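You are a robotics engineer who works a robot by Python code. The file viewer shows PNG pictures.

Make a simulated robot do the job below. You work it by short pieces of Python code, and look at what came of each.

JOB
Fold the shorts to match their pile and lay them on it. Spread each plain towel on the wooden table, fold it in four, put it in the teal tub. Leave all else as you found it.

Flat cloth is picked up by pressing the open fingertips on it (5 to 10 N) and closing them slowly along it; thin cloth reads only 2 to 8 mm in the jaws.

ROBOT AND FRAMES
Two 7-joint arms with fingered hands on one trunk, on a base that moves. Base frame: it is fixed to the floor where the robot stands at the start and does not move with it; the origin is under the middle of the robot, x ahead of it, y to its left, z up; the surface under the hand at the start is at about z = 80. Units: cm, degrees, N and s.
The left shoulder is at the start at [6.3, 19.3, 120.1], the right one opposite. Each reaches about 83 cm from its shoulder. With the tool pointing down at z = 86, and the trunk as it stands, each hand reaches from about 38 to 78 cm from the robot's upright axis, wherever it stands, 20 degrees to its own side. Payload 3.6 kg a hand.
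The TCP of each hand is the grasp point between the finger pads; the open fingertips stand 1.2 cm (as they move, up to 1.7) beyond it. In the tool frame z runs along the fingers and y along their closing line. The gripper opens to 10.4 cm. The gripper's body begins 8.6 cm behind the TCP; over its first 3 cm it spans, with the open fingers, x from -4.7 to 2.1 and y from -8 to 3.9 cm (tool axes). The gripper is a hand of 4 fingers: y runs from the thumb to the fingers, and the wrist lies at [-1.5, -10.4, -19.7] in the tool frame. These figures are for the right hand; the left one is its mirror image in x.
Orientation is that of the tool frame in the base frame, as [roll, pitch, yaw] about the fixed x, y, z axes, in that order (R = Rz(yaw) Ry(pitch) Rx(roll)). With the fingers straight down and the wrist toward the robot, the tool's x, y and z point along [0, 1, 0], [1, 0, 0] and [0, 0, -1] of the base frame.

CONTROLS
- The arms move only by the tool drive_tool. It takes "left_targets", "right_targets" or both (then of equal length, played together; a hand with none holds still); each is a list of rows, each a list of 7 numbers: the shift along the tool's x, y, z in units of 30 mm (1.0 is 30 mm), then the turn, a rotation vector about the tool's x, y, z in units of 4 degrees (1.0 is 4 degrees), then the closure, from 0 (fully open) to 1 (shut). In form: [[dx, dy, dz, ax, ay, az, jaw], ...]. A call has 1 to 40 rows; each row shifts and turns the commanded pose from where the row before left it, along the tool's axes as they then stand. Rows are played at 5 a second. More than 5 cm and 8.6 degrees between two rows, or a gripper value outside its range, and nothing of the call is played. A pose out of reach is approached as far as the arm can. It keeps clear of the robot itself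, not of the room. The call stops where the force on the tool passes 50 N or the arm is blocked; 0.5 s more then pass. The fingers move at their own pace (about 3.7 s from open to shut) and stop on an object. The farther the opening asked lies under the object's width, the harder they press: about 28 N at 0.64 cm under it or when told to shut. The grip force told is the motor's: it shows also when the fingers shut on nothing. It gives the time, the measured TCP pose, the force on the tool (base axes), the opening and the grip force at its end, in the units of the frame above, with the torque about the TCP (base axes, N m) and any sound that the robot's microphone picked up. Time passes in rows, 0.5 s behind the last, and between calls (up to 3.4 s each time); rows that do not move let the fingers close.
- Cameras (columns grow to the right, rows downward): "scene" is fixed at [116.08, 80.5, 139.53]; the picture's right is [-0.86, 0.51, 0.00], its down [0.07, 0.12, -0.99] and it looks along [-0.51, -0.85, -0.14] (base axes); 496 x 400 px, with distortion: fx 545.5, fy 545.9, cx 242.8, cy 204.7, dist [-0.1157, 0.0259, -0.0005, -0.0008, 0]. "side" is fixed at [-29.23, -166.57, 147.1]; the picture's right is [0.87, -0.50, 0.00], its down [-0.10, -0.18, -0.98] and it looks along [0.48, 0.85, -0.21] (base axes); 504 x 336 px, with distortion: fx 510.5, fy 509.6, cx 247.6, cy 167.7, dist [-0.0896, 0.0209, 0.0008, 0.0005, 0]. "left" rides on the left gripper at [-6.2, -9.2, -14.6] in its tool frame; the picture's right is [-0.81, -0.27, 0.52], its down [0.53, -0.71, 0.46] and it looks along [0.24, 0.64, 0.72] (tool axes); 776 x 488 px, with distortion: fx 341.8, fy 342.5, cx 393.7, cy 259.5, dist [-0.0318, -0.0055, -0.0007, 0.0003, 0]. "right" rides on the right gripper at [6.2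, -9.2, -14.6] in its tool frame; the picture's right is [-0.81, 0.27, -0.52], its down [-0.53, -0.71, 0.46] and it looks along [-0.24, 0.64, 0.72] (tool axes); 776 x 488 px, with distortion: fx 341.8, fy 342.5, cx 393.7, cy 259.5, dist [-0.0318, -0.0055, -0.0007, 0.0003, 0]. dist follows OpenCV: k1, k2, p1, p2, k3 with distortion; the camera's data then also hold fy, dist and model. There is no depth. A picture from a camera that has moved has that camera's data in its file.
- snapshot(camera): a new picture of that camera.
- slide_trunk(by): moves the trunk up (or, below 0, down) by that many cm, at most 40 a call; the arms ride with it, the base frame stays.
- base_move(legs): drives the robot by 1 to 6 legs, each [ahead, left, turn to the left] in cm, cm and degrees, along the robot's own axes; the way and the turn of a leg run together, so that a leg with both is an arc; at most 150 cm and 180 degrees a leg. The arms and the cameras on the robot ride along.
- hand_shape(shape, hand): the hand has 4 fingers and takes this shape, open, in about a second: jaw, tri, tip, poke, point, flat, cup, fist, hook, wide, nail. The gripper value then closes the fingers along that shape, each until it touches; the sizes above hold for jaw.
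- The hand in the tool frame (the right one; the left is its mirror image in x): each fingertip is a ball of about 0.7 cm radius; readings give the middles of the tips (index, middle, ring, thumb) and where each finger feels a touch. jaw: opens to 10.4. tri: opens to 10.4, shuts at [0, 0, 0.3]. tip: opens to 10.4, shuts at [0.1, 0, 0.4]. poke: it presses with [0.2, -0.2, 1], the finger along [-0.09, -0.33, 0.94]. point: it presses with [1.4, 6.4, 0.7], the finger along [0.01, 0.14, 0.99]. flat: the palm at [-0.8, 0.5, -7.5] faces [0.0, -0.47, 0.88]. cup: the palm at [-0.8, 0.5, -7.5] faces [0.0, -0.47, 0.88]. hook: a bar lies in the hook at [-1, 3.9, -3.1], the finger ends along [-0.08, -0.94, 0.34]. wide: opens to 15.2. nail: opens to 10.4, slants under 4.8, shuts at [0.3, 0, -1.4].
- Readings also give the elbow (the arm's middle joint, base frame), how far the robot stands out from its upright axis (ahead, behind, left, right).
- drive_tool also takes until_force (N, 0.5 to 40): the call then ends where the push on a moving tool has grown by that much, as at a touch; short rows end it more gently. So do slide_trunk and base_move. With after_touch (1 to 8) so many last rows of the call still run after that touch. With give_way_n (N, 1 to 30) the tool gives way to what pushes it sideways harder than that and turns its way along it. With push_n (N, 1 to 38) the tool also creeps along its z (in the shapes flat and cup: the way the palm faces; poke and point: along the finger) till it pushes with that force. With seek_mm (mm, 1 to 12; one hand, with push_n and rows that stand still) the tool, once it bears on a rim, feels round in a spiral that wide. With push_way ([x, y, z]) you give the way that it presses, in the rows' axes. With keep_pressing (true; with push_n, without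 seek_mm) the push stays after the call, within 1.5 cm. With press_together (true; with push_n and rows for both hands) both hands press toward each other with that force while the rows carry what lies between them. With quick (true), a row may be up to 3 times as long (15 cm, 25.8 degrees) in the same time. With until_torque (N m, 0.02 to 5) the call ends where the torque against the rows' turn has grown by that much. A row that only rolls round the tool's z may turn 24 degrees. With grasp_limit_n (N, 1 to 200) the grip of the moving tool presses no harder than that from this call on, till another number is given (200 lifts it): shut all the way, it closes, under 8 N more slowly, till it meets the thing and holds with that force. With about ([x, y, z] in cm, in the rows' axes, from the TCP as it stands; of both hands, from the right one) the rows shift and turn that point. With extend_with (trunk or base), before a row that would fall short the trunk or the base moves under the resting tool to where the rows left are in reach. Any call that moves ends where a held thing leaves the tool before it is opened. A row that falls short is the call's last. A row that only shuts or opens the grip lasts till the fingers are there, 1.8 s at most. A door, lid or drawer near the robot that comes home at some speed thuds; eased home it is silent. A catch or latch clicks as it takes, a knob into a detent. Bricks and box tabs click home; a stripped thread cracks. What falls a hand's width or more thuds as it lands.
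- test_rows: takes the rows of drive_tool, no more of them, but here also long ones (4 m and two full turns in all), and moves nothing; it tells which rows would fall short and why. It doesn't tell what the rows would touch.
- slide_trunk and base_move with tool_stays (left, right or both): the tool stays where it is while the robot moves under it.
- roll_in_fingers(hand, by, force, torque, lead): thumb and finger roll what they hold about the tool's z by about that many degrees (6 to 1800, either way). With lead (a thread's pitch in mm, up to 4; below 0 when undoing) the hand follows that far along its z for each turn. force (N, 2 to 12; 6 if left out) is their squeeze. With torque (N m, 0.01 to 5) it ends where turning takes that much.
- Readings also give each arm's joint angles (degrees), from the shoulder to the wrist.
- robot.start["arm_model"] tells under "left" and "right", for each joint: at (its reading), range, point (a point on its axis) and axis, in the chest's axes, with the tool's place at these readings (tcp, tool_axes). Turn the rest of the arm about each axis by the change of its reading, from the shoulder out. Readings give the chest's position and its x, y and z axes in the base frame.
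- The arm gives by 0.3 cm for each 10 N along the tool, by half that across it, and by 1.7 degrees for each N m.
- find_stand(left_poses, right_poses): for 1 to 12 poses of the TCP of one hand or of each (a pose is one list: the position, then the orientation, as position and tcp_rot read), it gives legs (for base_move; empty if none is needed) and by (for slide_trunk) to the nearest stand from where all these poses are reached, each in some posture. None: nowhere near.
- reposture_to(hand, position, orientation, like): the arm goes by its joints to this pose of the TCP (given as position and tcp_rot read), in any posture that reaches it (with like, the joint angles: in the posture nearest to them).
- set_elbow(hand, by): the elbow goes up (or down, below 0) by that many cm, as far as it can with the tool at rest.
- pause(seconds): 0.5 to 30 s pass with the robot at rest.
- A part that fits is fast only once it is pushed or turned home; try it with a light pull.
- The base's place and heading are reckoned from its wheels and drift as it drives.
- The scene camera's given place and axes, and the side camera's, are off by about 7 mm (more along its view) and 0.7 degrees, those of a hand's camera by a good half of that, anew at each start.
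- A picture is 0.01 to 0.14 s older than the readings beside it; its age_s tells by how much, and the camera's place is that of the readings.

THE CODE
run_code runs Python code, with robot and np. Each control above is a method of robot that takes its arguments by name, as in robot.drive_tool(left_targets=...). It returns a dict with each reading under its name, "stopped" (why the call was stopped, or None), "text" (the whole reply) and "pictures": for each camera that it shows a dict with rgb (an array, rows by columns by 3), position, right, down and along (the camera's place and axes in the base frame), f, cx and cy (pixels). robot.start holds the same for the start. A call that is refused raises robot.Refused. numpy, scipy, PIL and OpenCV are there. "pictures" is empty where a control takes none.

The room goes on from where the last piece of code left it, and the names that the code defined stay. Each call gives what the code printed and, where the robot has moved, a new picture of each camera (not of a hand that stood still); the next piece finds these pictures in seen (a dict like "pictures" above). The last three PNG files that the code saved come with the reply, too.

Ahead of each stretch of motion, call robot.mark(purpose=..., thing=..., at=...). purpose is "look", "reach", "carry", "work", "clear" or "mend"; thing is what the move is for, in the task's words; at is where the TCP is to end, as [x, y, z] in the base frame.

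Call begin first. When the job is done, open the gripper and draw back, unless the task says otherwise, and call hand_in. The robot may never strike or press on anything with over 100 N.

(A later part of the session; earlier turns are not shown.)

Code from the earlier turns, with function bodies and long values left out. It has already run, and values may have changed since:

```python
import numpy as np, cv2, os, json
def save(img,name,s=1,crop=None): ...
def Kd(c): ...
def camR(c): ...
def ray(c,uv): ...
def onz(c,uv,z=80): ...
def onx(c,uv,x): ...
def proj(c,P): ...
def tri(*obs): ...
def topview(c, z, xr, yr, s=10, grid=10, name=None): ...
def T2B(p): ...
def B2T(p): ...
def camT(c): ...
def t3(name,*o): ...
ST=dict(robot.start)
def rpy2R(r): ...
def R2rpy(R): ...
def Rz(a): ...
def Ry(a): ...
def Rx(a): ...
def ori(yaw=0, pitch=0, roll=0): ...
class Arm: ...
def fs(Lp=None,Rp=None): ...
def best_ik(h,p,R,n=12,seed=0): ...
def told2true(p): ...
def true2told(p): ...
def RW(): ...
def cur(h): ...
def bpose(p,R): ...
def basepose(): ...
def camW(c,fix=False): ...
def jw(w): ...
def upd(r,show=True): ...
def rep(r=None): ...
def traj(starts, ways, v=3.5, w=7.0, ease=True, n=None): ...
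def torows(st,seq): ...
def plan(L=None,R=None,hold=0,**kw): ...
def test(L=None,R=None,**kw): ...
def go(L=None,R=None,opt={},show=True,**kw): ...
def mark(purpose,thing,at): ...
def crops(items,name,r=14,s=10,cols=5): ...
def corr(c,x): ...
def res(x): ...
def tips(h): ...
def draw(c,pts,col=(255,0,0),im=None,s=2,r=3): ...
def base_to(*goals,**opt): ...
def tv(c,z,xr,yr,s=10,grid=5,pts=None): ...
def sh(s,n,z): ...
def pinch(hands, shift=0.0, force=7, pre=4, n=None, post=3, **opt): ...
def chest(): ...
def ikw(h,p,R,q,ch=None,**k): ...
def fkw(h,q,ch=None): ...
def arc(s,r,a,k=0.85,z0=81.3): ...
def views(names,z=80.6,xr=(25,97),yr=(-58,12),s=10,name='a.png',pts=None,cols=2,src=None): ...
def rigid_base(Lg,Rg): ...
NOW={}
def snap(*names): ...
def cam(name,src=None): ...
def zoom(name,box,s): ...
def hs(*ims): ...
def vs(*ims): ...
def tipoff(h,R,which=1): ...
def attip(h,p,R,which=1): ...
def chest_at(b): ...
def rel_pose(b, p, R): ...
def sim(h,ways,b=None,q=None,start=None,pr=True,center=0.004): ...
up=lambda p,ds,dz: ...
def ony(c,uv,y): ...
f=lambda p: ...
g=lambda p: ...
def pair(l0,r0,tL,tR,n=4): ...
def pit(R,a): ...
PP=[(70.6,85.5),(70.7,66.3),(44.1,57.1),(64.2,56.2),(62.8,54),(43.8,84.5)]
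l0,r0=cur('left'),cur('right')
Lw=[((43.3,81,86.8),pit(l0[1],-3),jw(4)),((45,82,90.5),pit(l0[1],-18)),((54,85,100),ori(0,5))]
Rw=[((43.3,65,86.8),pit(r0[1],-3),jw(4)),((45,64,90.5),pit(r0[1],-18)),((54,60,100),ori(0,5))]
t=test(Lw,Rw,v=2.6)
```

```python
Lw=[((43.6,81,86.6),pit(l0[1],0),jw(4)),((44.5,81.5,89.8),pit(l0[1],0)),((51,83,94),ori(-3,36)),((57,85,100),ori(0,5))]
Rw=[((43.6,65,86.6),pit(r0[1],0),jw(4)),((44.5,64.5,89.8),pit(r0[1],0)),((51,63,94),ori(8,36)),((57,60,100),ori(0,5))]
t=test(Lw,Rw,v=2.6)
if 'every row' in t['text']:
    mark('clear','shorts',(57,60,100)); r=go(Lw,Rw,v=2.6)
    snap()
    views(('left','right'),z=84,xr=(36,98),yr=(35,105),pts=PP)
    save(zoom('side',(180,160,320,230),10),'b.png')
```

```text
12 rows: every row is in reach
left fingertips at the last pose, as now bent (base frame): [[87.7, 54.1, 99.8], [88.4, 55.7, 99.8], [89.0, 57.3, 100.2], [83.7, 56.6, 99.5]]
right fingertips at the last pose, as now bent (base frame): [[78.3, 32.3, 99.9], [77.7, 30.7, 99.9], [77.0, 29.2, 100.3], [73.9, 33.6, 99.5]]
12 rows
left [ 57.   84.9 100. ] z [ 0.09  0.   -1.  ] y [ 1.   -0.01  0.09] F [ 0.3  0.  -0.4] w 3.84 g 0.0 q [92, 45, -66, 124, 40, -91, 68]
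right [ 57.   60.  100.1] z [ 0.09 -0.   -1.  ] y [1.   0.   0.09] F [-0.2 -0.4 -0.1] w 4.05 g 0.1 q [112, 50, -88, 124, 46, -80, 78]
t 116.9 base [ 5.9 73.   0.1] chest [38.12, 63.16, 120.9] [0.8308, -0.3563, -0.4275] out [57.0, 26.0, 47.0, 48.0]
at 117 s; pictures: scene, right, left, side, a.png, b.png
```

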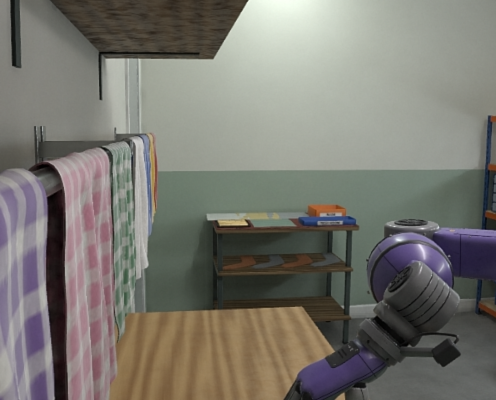

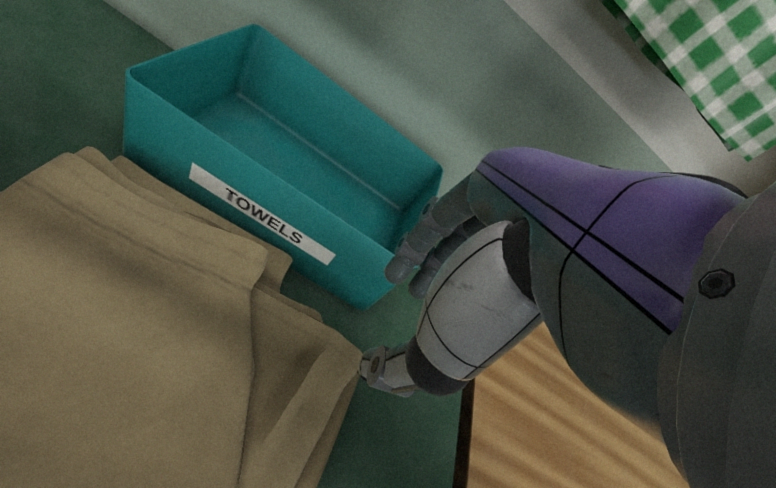

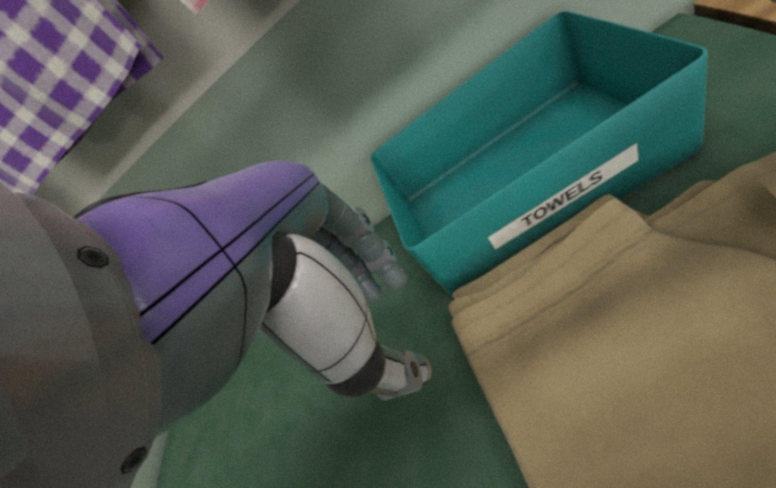

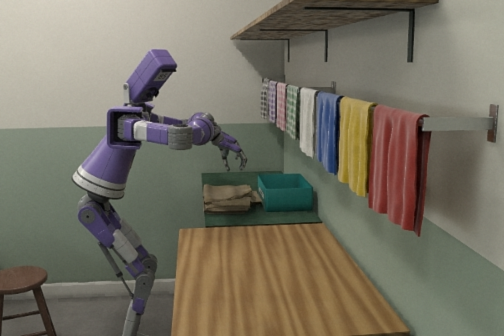

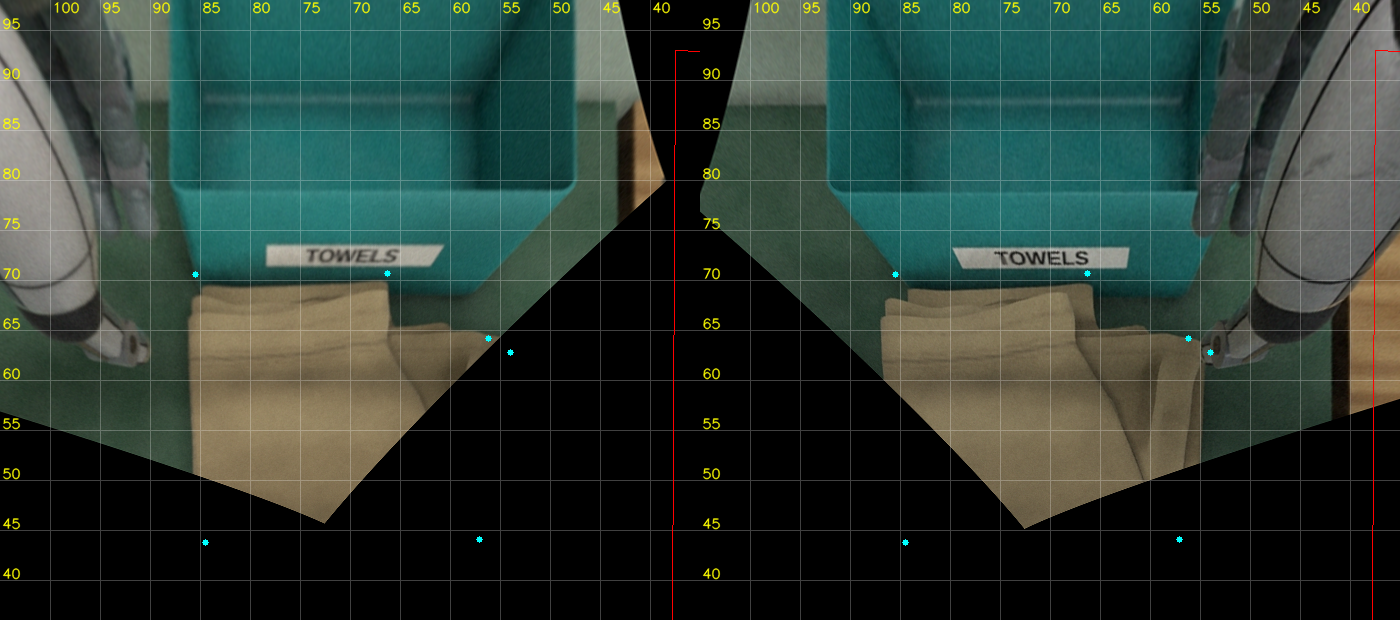

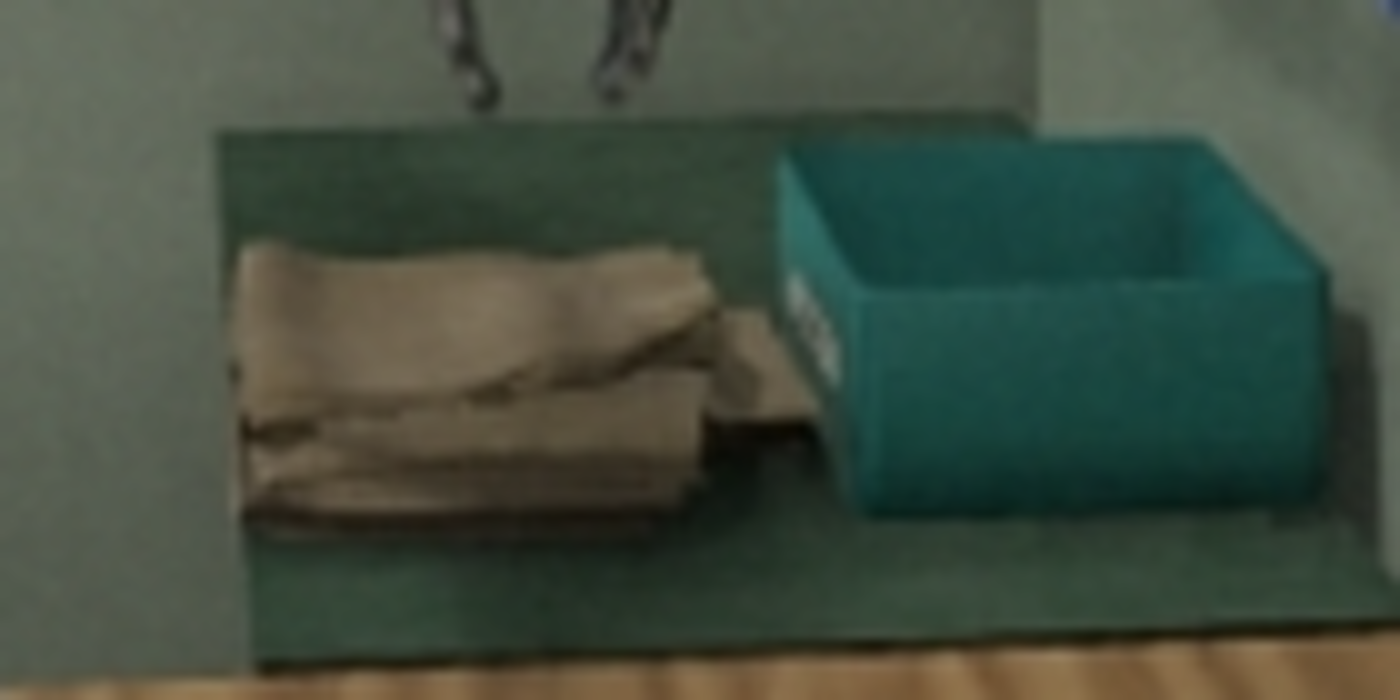

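```python
cl,cr=cam('left'),cam('right')
print('tub NL',tri((cr,(126,70)),(cl,(410,250))),'FL',tri((cr,(254,24)),(cl,(372,156))),'FR',tri((cr,(441,167)),(cl,(562,12))),'NR',onz(cl,(707,49),91.2).round(1))
print('floor FL',tri((cr,(238,92)),(cl,(409,198))),'floor FR',tri((cr,(402,209)),(cl,(578,82))))
print('waist top R',tri((cr,(268,250)),(cl,(609,196))),'waist top L',tri((cr,(65,153)),(cl,(453,318))))
BW=(19,15,0)
for h,v,yw in (('left',28,-8),('right',10,8)):
    W=[((71,v,106),ori(yw*2,60)),((72,v,112),ori(yw,125)),((80,v,116.5),),((67,v,132),ori(yw,90))]
    sim(h,W,BW)
```

```text
tub NL (array([70.6, 85.2, 91.8]), [0.05, 0.05]) FL (array([90.6, 85.2, 91.9]), [0.03, 0.03]) FR (array([91.6, 55.7, 91.5]), [0.03, 0.03]) NR [71.6 55.  91.2]
floor FL (array([91.4, 85. , 81.8]), [0.07, 0.07]) floor FR (array([91.8, 55.7, 81.3]), [0.12, 0.12])
waist top R (array([66.3, 68.1, 87.7]), [0.29, 0.29]) waist top L (array([64.7, 85.2, 86.4]), [0.19, 0.19])
  left [ 71.  28. 106.] q [65, 64, -65, 135, -39, -52, 96] err 0.0 elbow [ 36.  61. 108.]
  left [ 72.  28. 112.] q [61, 36, -65, 90, -120, -86, 140] err 0.0 elbow [42. 50. 99.]
  left [ 80.  28. 116.] q [72, 29, -63, 76, -116, -81, 148] err 0.0 elbow [ 47.  47. 102.]
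  left [ 67.  28. 132.] q [77, 52, -45, 143, -37, -61, 79] err 2.3 elbow [ 43.  58. 109.]
  right [ 71.  10. 106.] q [93, 49, -96, 134, -36, -72, 99] err 0.0 elbow [ 46. -26. 111.]
  right [ 72.  10. 112.] q [80, 27, -93, 86, -106, -99, 127] err 0.0 elbow [ 49. -16. 103.]
  right [ 80.  10. 116.] q [87, 22, -88, 72, -100, -93, 137] err 0.0 elbow [ 51. -13. 106.]
  right [ 67.  10. 132.] q [98, 39, -69, 143, -37, -82, 75] err 0.0 elbow [ 50. -22. 113.]
at 117 s; pictures: none, as the robot has not moved
```

```python
mark('reach','white towel',(72,9,112))
r=base_to((10,40,0),(18.5,16,0))
Lw=[((70,29,107),ori(-16,62)),((72.5,29,112.5),ori(-6,125),jw(3.5))]
Rw=[((70,8,107),ori(16,62)),((72.5,9.5,112.5),ori(6,125),jw(3.5))]
t=test(Lw,Rw,v=4,w=8)
if 'every row' in t['text']: r=go(Lw,Rw,v=4,w=8)
```

```text
STOPPED stopped in leg 2: the robot was blocked (the scanner: something stands in the base's way); the commanded pose is now the measured one
left [ 61.3  50.4 100. ] z [ 0.09  0.   -1.  ] y [ 1.   -0.01  0.09] F [ 0.2  0.1 -0.3] w 3.84 g 0.2 q [92, 45, -66, 124, 40, -91, 68]
right [ 61.3  25.5 100.1] z [ 0.09 -0.   -1.  ] y [1.   0.   0.09] F [ 0.1 -0.6  0. ] w 4.05 g 0.1 q [112, 50, -88, 124, 46, -80, 78]
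t 122.7 base [ 9.9 38.6  0. ] chest [28.5, 29.79, 120.9] [0.8304, -0.3573, -0.4275] out [57.0, 26.0, 47.0, 48.0]
17 rows: every row is in reach
left fingertips at the last pose, as now bent (base frame): [[76.7, -1.8, 114.9], [77.5, -0.4, 114.9], [78.0, 1.3, 114.8], [79.6, -2.8, 110.4]]
right fingertips at the last pose, as now bent (base frame): [[69.4, -18.9, 114.9], [68.9, -20.5, 114.9], [68.0, -22.0, 114.8], [72.1, -20.4, 110.4]]
17 rows
left [ 72.4  29.  112.5] z [ 0.81 -0.09  0.58] y [-0.57  0.06  0.82] F [-0.3 -0.1 -0.6] w 3.52 g 0.1 q [85, -14, -92, 26, -97, -99, 145]
right [ 72.5   9.5 112.5] z [0.81 0.08 0.57] y [-0.57 -0.05  0.82] F [ 0.  -0.1  1.6] w 3.49 g 0.1 q [72, 39, -63, 58, -114, -91, 170]
t 126.7 base [ 9.9 38.6  0. ] chest [28.49, 29.79, 120.91] [0.8305, -0.3573, -0.4273] out [65.0, 26.0, 26.0, 44.0]
at 127 s; pictures: scene, right, left, side
```

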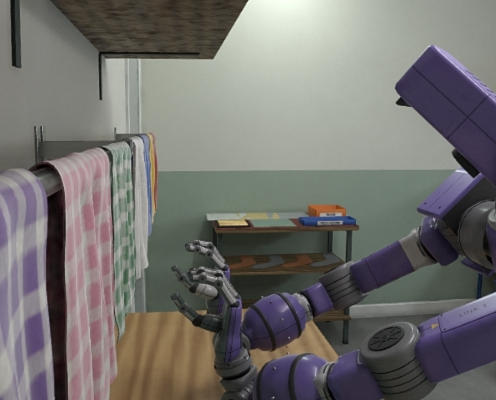

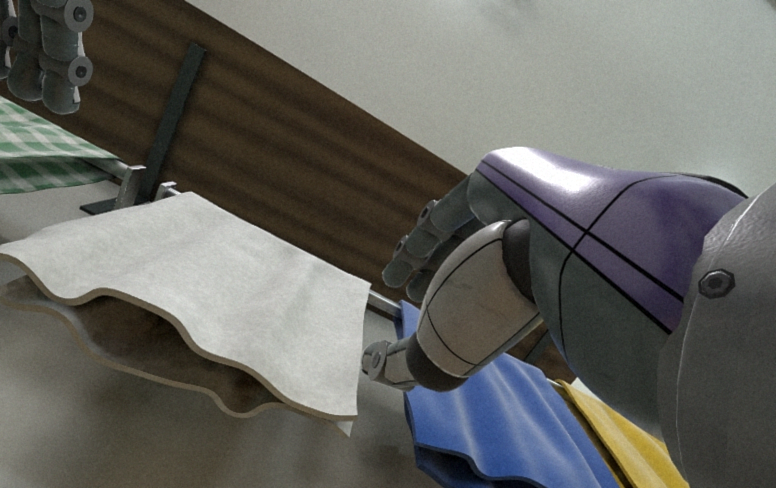

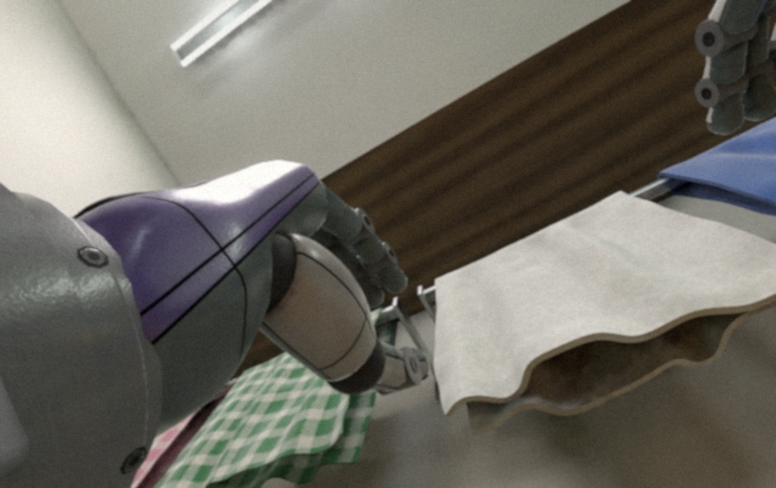

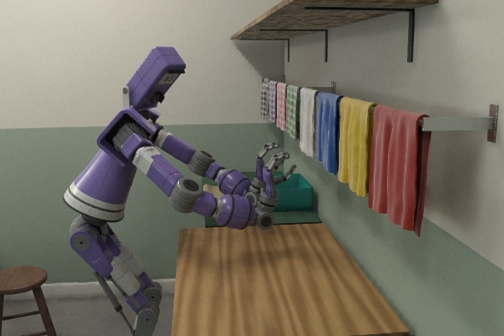

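```python
NOW.update(seen); cl,cr=cam('left'),cam('right')
print('front L corner',tri((cr,(0,256)),(cl,(446,415))))
print('front wave',tri((cr,(105,290)),(cl,(560,352))))
print('back wave',tri((cr,(238,417)),(cl,(705,364))))
print('top L',tri((cr,(190,192)),(cl,(437,277))),'top R',tri((cr,(370,284)),(cl,(622,191))))
def hemview(z,yr,name='a.png',s=30):
    save(np.vstack([topview(cam(n),z,(76,90),yr,s,2) for n in ('left','right')]),name)
hemview(113.8,(0,38))
```

```text
front L corner (array([ 81.3,  30.4, 115.6]), [0.07, 0.07])
front wave (array([ 76.9,  22.2, 111.5]), [0.11, 0.11])
back wave (array([ 85.3,  14.1, 115.6]), [0.12, 0.12])
top L (array([ 79.2,  28.9, 134.4]), [0.15, 0.15]) top R (array([ 79.9,   6.8, 135.4]), [0.01, 0.01])
at 127 s; pictures: a.png
```

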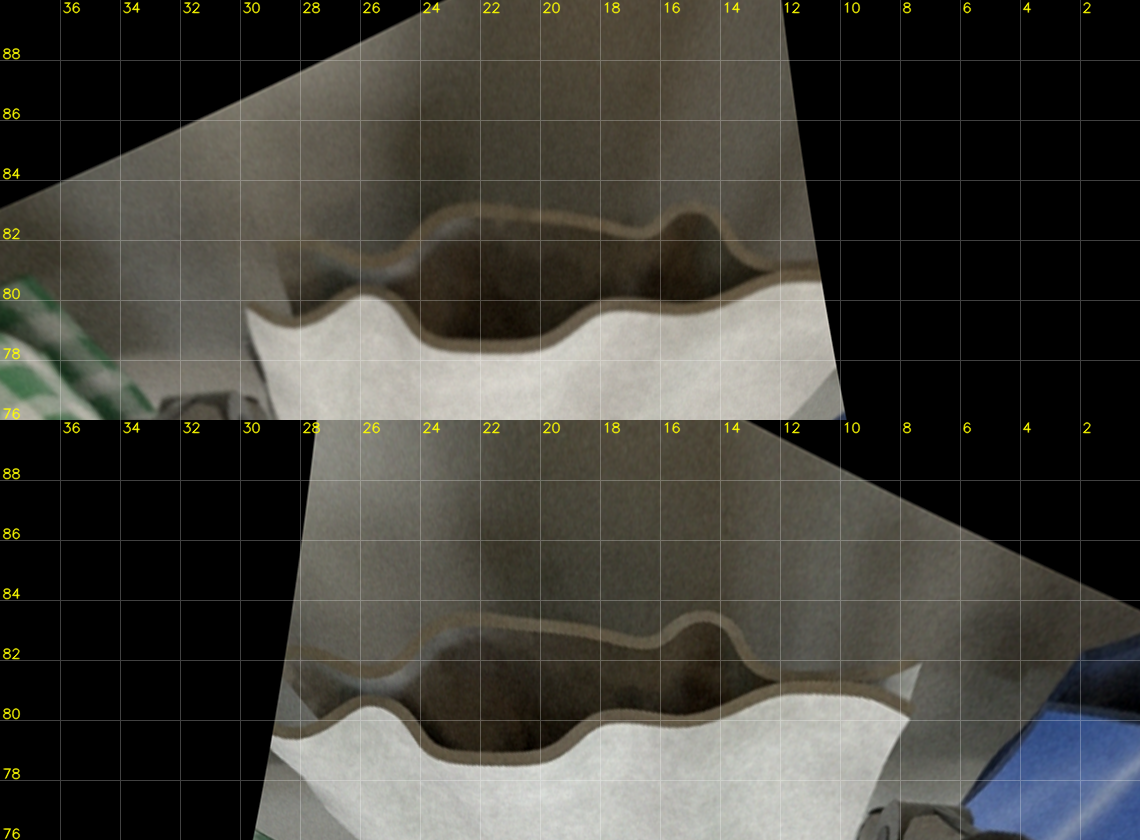

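```python
def thumbpose(h,p,R,w=3.5):
    # TCP pose that puts the thumb tip's middle at p with opening w
    return (np.array(p,float)-R@np.array([0,-(w/2+0.75),0.25]),R)
for B in [(15,10,0),(18,8,0)]:
    print(B)
    for h,R_,v0,v1 in (('left',ori(-4,125),28,28),('right',ori(0,125,22),14.8,10)):
        q,_=sim(h,[cur(h)],B,pr=False)
        for k in range(3): q,e,a=ikw(h,*cur(h),q,chest_at(B),center=0.004)
        W=[thumbpose(h,(81,v0,112),R_),thumbpose(h,(81,v1,116),R_),((70,v1,133),Ry(35)@R_)]
        sim(h,W,B,q=q)
```

```text
(15, 10, 0)
  left [ 79.  28. 114.] q [79, 30, -75, 62, -107, -92, 154] err 0.0 elbow [ 45.  42. 104.]
  left [ 79.  28. 118.] q [82, 33, -74, 69, -106, -87, 150] err 0.0 elbow [ 45.  44. 105.]
  left [ 70.  28. 133.] q [92, 61, -58, 134, -34, -63, 92] err 0.0 elbow [ 38.  55. 115.]
  right [ 79.  15. 114.] q [85, 7, -82, 47, -118, -84, 154] err 0.0 elbow [ 49. -10. 105.]
  right [ 79.  10. 118.] q [88, 18, -80, 61, -116, -79, 153] err 0.0 elbow [ 49. -16. 106.]
  right [ 70.  10. 133.] q [94, 35, -62, 126, -36, -56, 86] err 0.0 elbow [ 47. -25. 112.]
(18, 8, 0)
  left [ 79.  28. 114.] q [76, 37, -74, 72, -108, -92, 151] err 0.0 elbow [ 46.  44. 104.]
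  left [ 79.  28. 118.] q [78, 40, -72, 79, -106, -87, 147] err 0.0 elbow [ 46.  45. 105.]
  left [ 70.  28. 133.] q [90, 68, -56, 140, -33, -64, 95] err 0.0 elbow [ 38.  55. 116.]
  right [ 79.  15. 114.] q [83, 9, -81, 57, -119, -81, 147] err 0.0 elbow [ 51. -13. 104.]
  right [ 79.  10. 118.] q [85, 19, -80, 70, -116, -76, 146] err 0.0 elbow [ 51. -19. 105.]
  right [ 70.  10. 133.] q [92, 30, -60, 130, -35, -60, 78] err 0.0 elbow [ 51. -25. 110.]
at 127 s; pictures: none, as the robot has not moved
```

```python
mark('reach','white towel',cur('right')[0])
r=base_to((10,12,0),(16,9,0),tool_stays='both')
snap('left','right'); hemview(113.8,(0,38))
```

```text
left [ 72.2  29.4 112.5] z [ 0.81 -0.09  0.57] y [-0.57  0.06  0.82] F [-0.3 -0.1 -0.3] w 3.52 g 0.0 q [83, 44, -94, 83, -100, -103, 145]
right [ 72.3  10.  112.5] z [0.81 0.09 0.57] y [-0.57 -0.06  0.82] F [ 0.5 -0.1  1.4] w 3.49 g 0.1 q [69, 13, -70, 73, -122, -85, 132]
t 134.4 base [15.9  9.   0.3] chest [22.21, 0.22, 120.98] [0.8325, -0.3542, -0.426] out [59.0, 26.0, 46.0, 31.0]
at 134 s; pictures: scene, right, left, side, a.png
```

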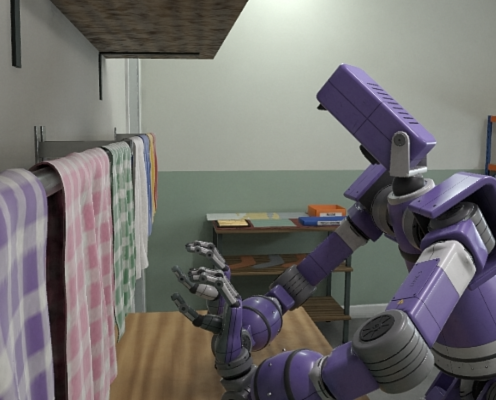

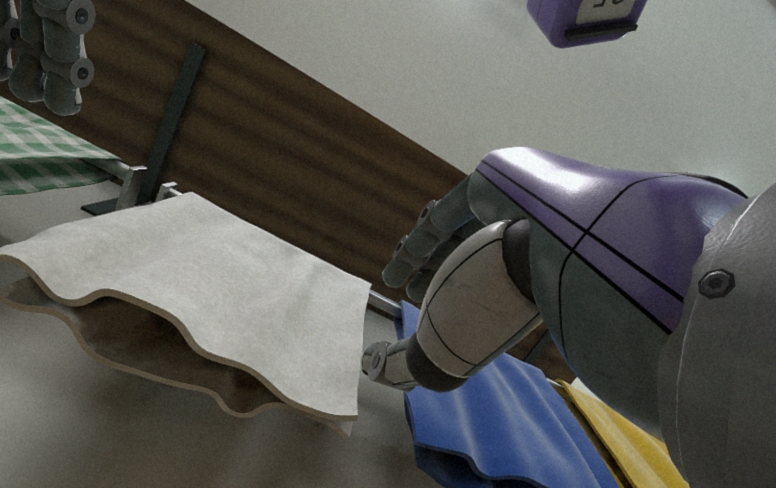

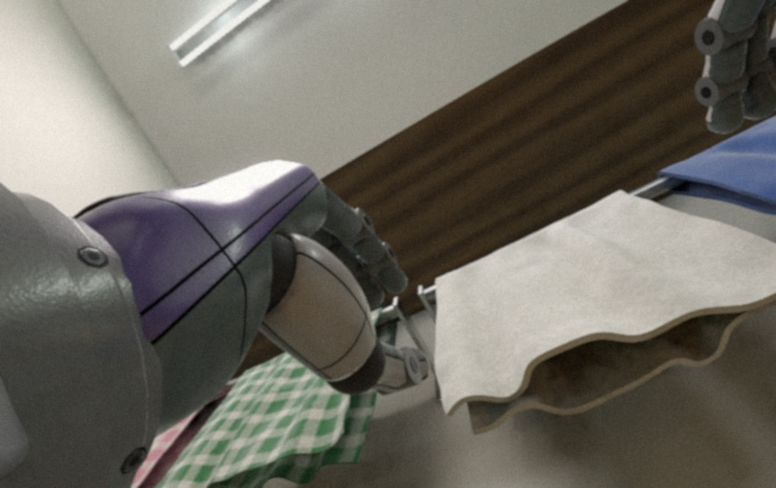

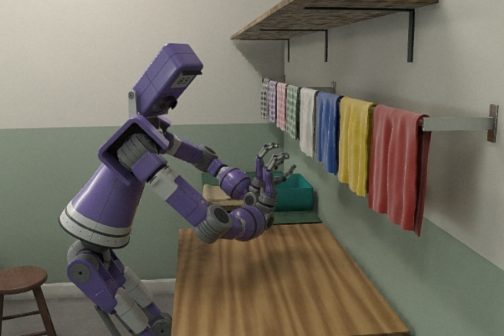

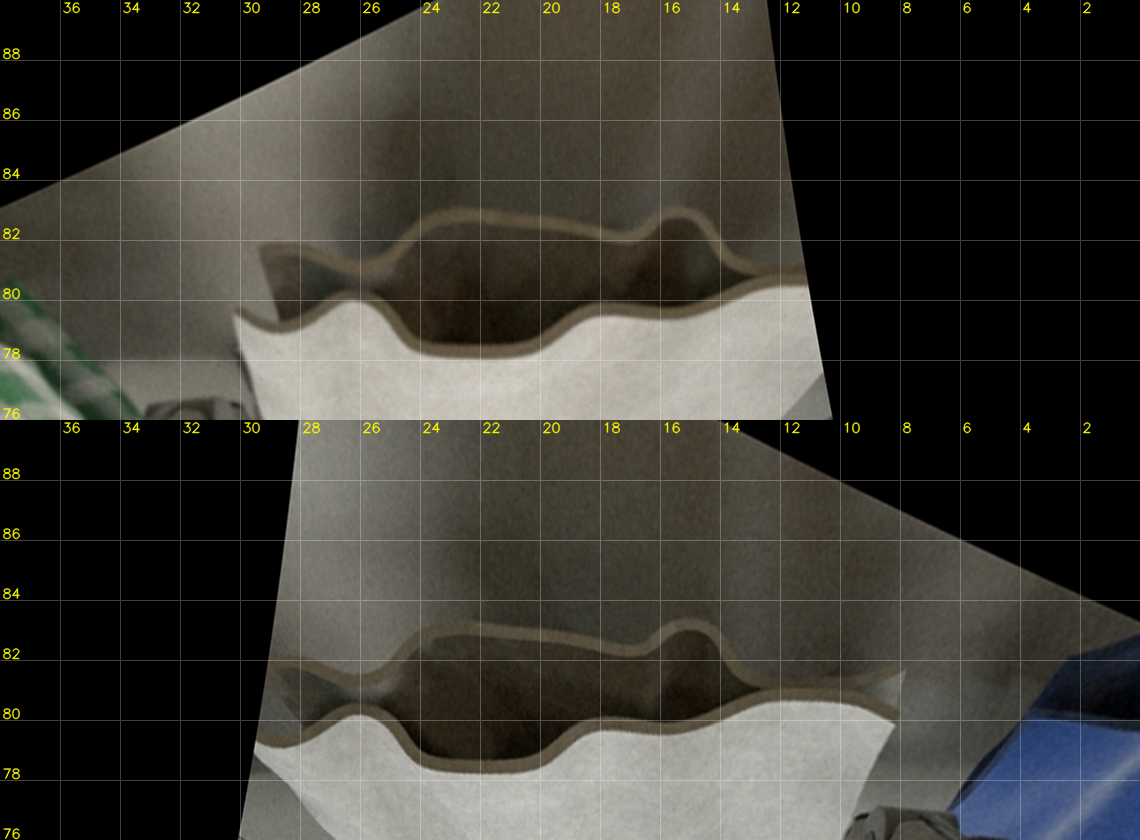

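```python
RgL,RgR=ori(-4,127),ori(0,127,22)
Lw=[thumbpose('left',(78.5,28.6,111.3),RgL),thumbpose('left',(80.5,28.5,112.2),RgL)]
Rw=[thumbpose('right',(78.5,13.8,111.3),RgR),thumbpose('right',(81.1,15.0,112.2),RgR)]
t=test(Lw,Rw,v=1.8,w=6)
if 'every row' in t['text']:
    mark('reach','white towel',Rw[-1][0]); r=go(Lw,Rw,v=1.8,w=6)
snap('left','right'); print(tips('left').round(1),tips('right').round(1))
def hemview(z,yr,name='a.png',s=30,xr=(74,88)):
    ims=[]
    for n in ('left','right'):
        im=topview(cam(n),z,xr,yr,s,2)
        for h in ('left','right'):
            p=tips(h)[3]; cv2.circle(im,(int((yr[1]-p[1])*s),int((xr[1]-p[0])*s)),int(0.7*s),(255,0,0),1)
        ims.append(im)
    save(np.vstack(ims),name)
hemview(113.9,(0,38))
```

```text
7 rows: every row is in reach
left fingertips at the last pose, as now bent (base frame): [[82.4, -4.8, 116.3], [83.2, -3.2, 116.3], [83.7, -1.6, 116.0], [85.3, -5.6, 112.1]]
right fingertips at the last pose, as now bent (base frame): [[78.0, -16.4, 116.2], [77.7, -18.1, 116.5], [77.3, -19.6, 116.6], [80.5, -18.2, 112.2]]
7 rows
left [ 78.8  28.6 114. ] z [ 0.8  -0.06  0.6 ] y [-0.6   0.05  0.8 ] F [-0.2 -0.1 -0.5] w 3.52 g 0.1 q [86, 33, -90, 63, -97, -101, 153]
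right [ 79.4  14.9 114. ] z [0.74 0.37 0.56] y [-0.6 -0.   0.8] F [0.2 0.1 0.7] w 3.49 g 0.1 q [83, 4, -76, 45, -125, -83, 155]
t 136.2 base [16.   9.   0.3] chest [22.25, 0.18, 120.97] [0.8324, -0.3541, -0.4263] out [66.0, 26.0, 40.0, 26.0]
[[ 77.6  28.1 116.3]
 [ 77.7  29.8 116.2]
 [ 77.5  31.5 115.9]
 [ 80.7  28.5 112.1]] [[ 78.1  15.6 116.1]
 [ 78.5  14.  116.4]
 [ 78.7  12.4 116.6]
 [ 81.1  15.1 112.2]]
at 136 s; pictures: scene, right, left, side, a.png
```

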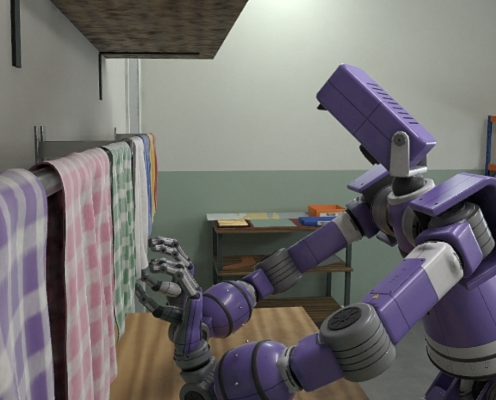

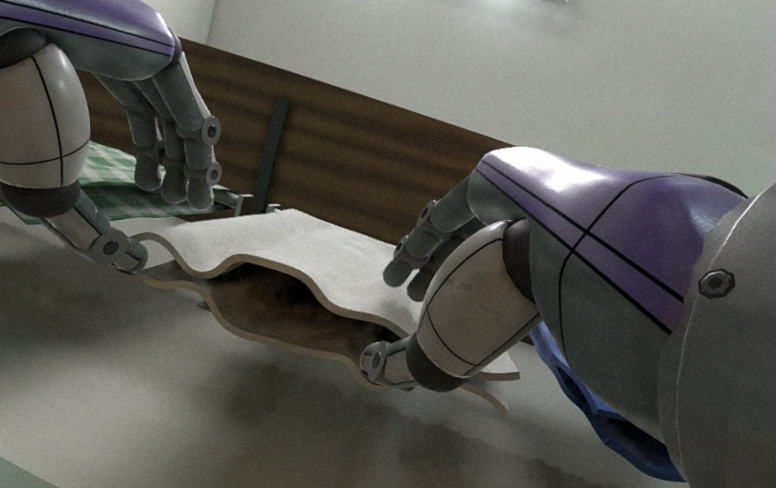

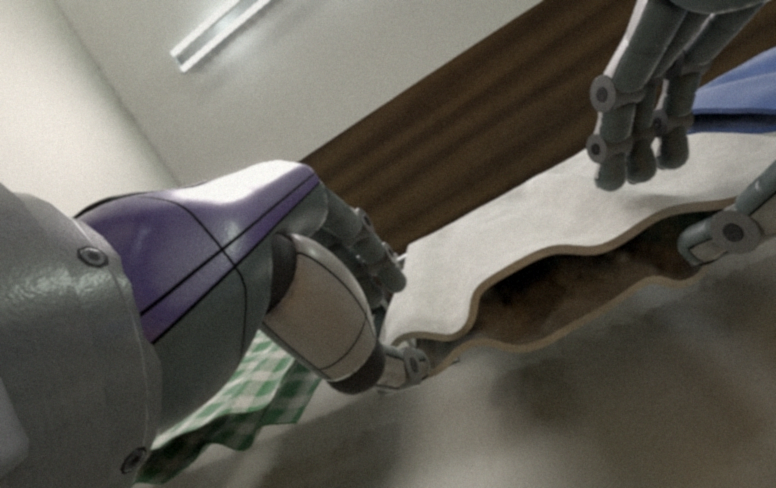

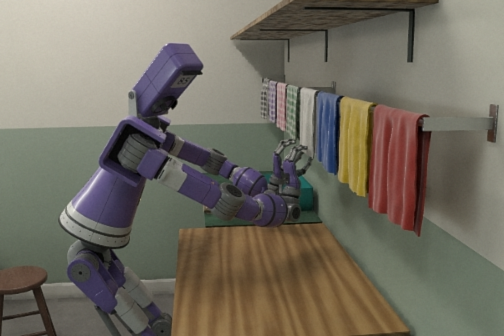

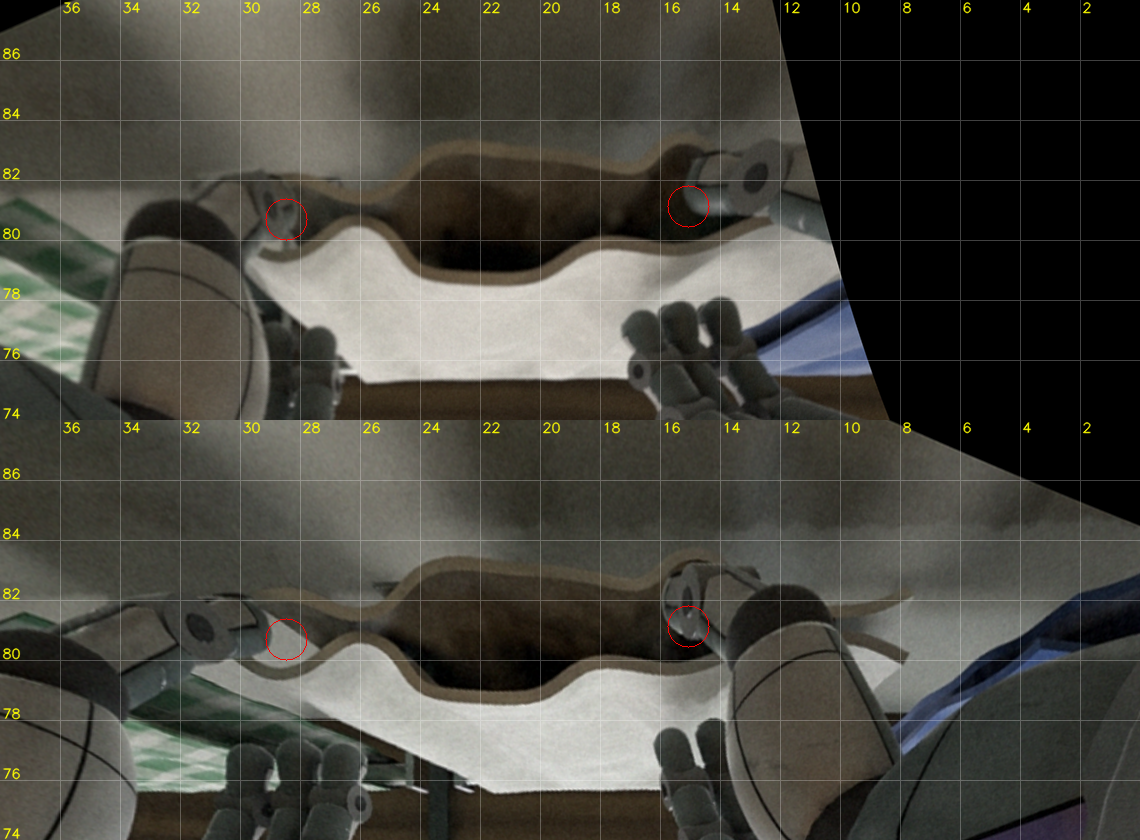

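```python
j=jw(3.5)
def tp(h,p,R,w): return (*thumbpose(h,p,R,w),jw(w) if w>0 else 1.0)
r=go([tp('left',(80.8,28.2,116.0),RgL,3.5)],[tp('right',(81.2,15.0,116.0),RgR,3.5)],v=1.0,ease=False,show=False)
r=go([tp('left',(80.2,28.0,116.2),RgL,0)],[tp('right',(80.6,10.4,116.2),RgR,3.5)],n=7,ease=False)
snap('left','right'); hemview(114.2,(0,38))
```

```text
7 rows
left [ 79.6  28.  116.7] z [ 0.79 -0.06  0.61] y [-0.6   0.04  0.8 ] F [-0.2 -0.1 -0.4] w 0.0 g 2.8 q [88, 33, -89, 65, -98, -98, 152]
right [ 78.9  10.3 118.1] z [0.74 0.37 0.56] y [-0.6  0.   0.8] F [ 0.6 -0.1  1.4] w 3.49 g 0.1 q [84, 16, -74, 62, -123, -77, 152]
t 139.4 base [16.   9.   0.3] chest [22.25, 0.17, 120.97] [0.8324, -0.354, -0.4263] out [66.0, 26.0, 40.0, 33.0]
at 140 s; pictures: scene, right, left, side, a.png
```

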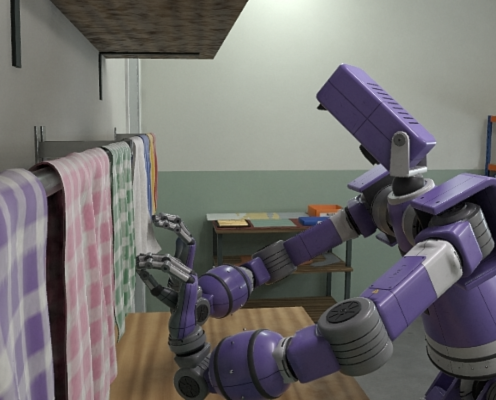

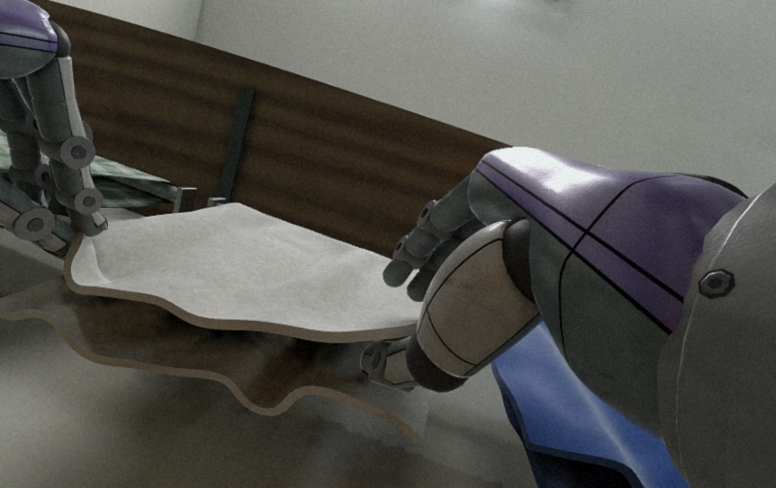

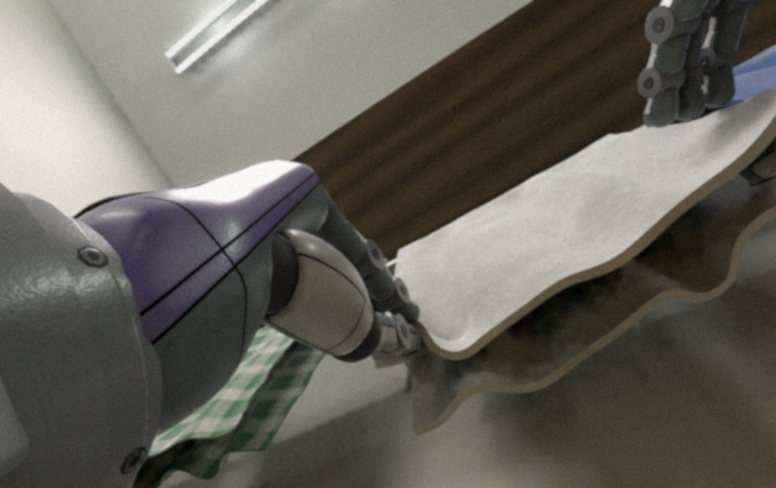

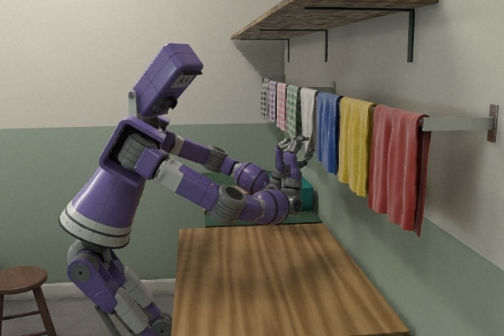

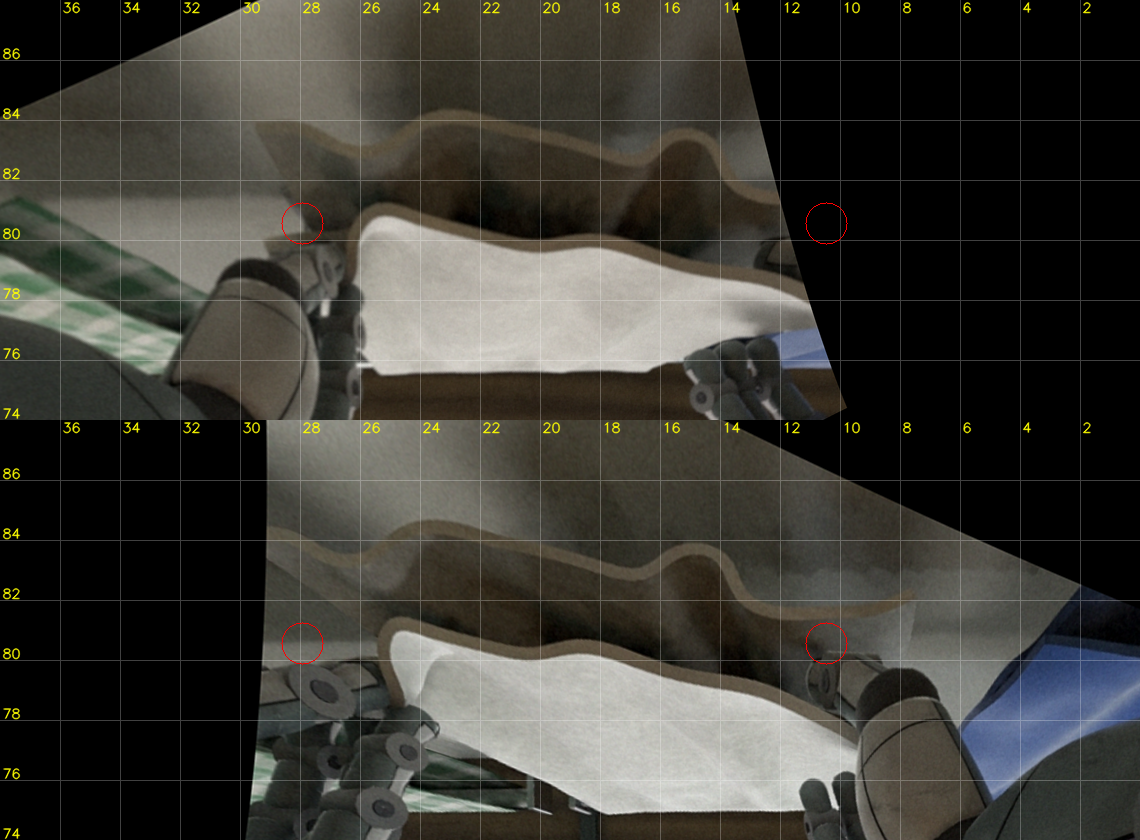

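```python
r=robot.snapshot(camera='left'); print(r['text'])
save(vs(hs(zoom('left',(330,220,510,400),4),zoom('right',(0,150,180,330),4)),hs(zoom('scene',(120,190,220,290),7),zoom('right',(340,230,520,410),4))),'a.png')
print(ST['left_fingertips'])
```

```text
taken
[[-0.71, 0.43, 0.46], [1.13, 0.24, 0.44], [2.8, 0.04, 0.1], [-0.03, -1.09, 0.4]]
at 141 s; pictures: a.png
```

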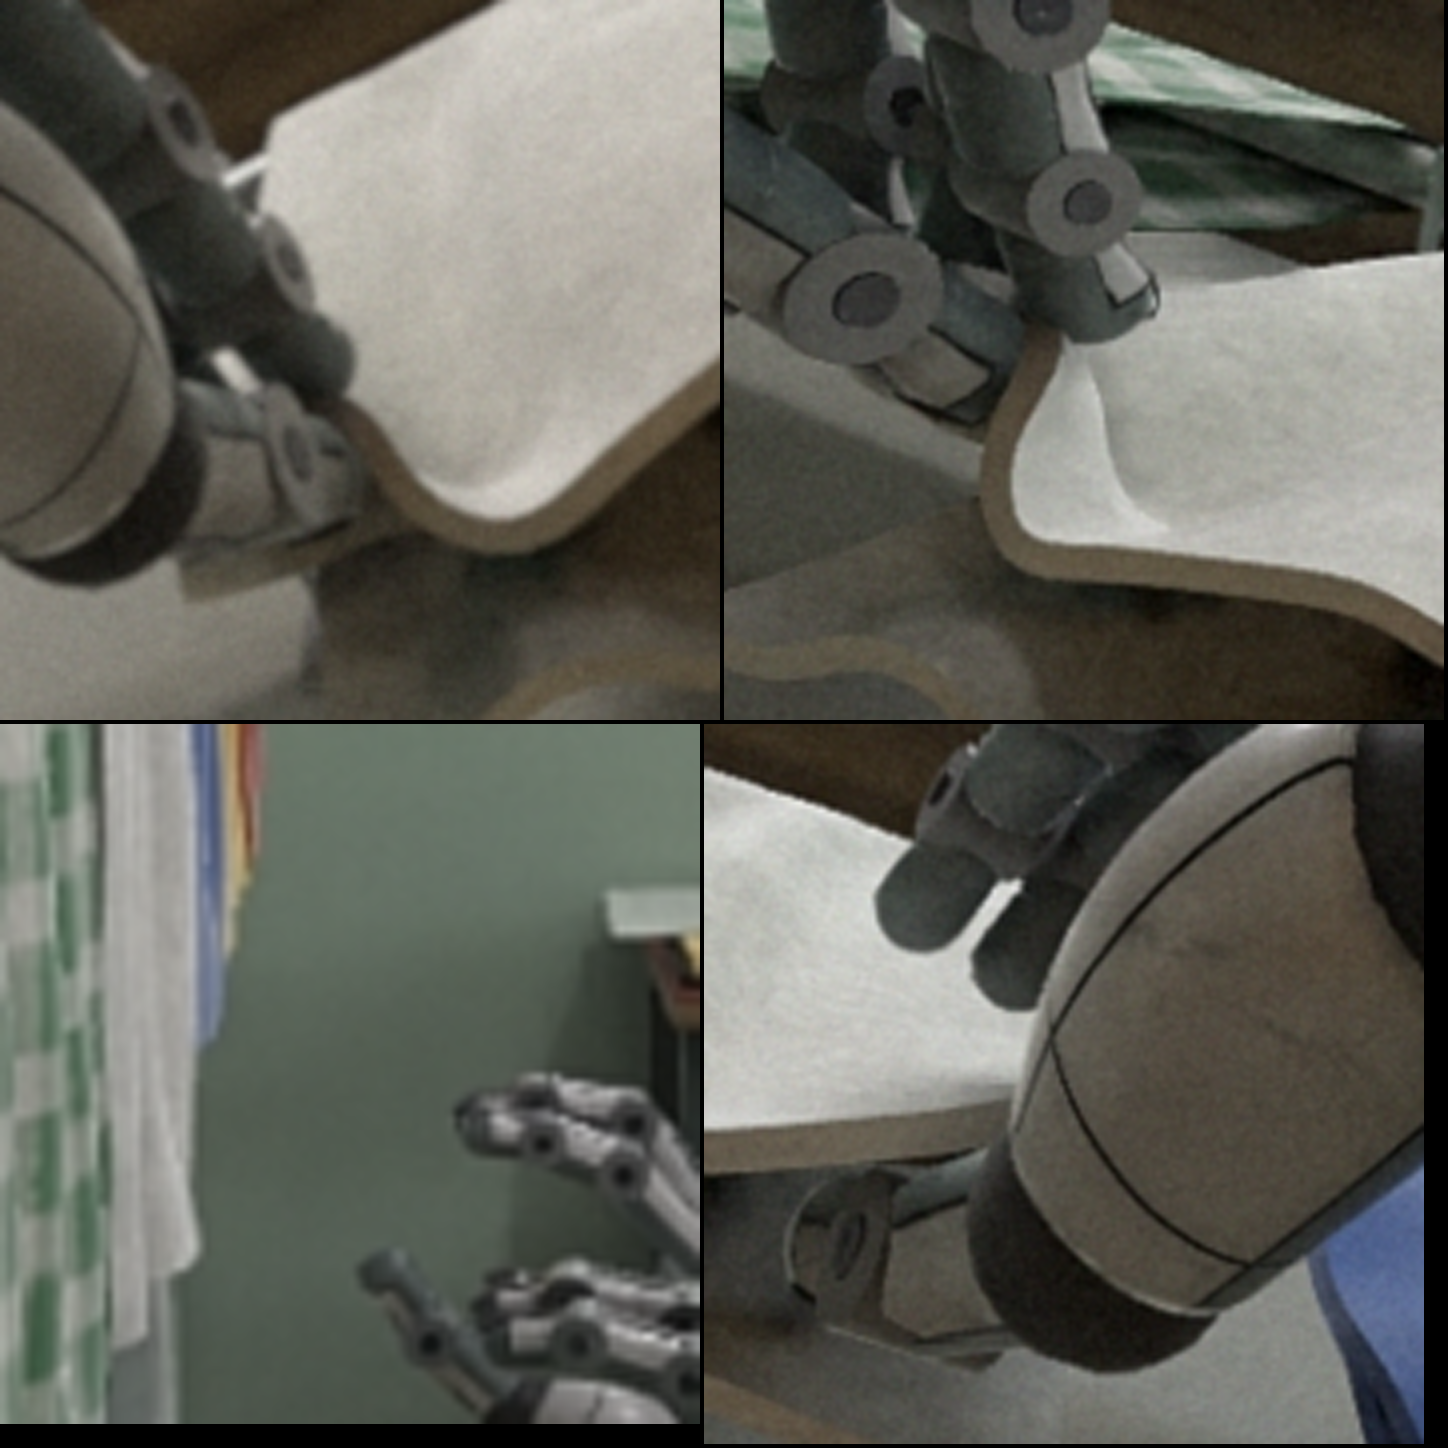

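```python
r=go(R=[tp('right',(82.0,10.3,117.3),RgR,3.5)],v=0.8,ease=False,show=False)
r=go(R=[tp('right',(81.3,10.3,117.3),RgR,0)],n=7,ease=False,hold=3)
snap(); hemview(114.5,(0,38))
save(vs(hs(zoom('left',(330,220,510,400),4),zoom('right',(0,150,180,330),4)),hs(zoom('left',(596,50,776,230),4),zoom('right',(340,230,520,410),4))),'b.png')
```

```text
10 rows
left [ 79.6  28.1 116.7] z [ 0.79 -0.06  0.61] y [-0.6   0.04  0.8 ] F [-0.3 -0.  -0.4] w 0.0 g 27.7 q [88, 33, -89, 65, -98, -98, 152]
right [ 80.6  10.2 117.8] z [0.74 0.38 0.56] y [-0.6  -0.01  0.8 ] F [ 0.3 -0.1  1.4] w 0.73 g 28.1 q [85, 13, -74, 54, -123, -79, 156]
t 144.7 base [16.   9.   0.3] chest [22.25, 0.18, 120.97] [0.8324, -0.3541, -0.4263] out [66.0, 26.0, 40.0, 31.0]
at 145 s; pictures: scene, right, side, a.png, b.png
```

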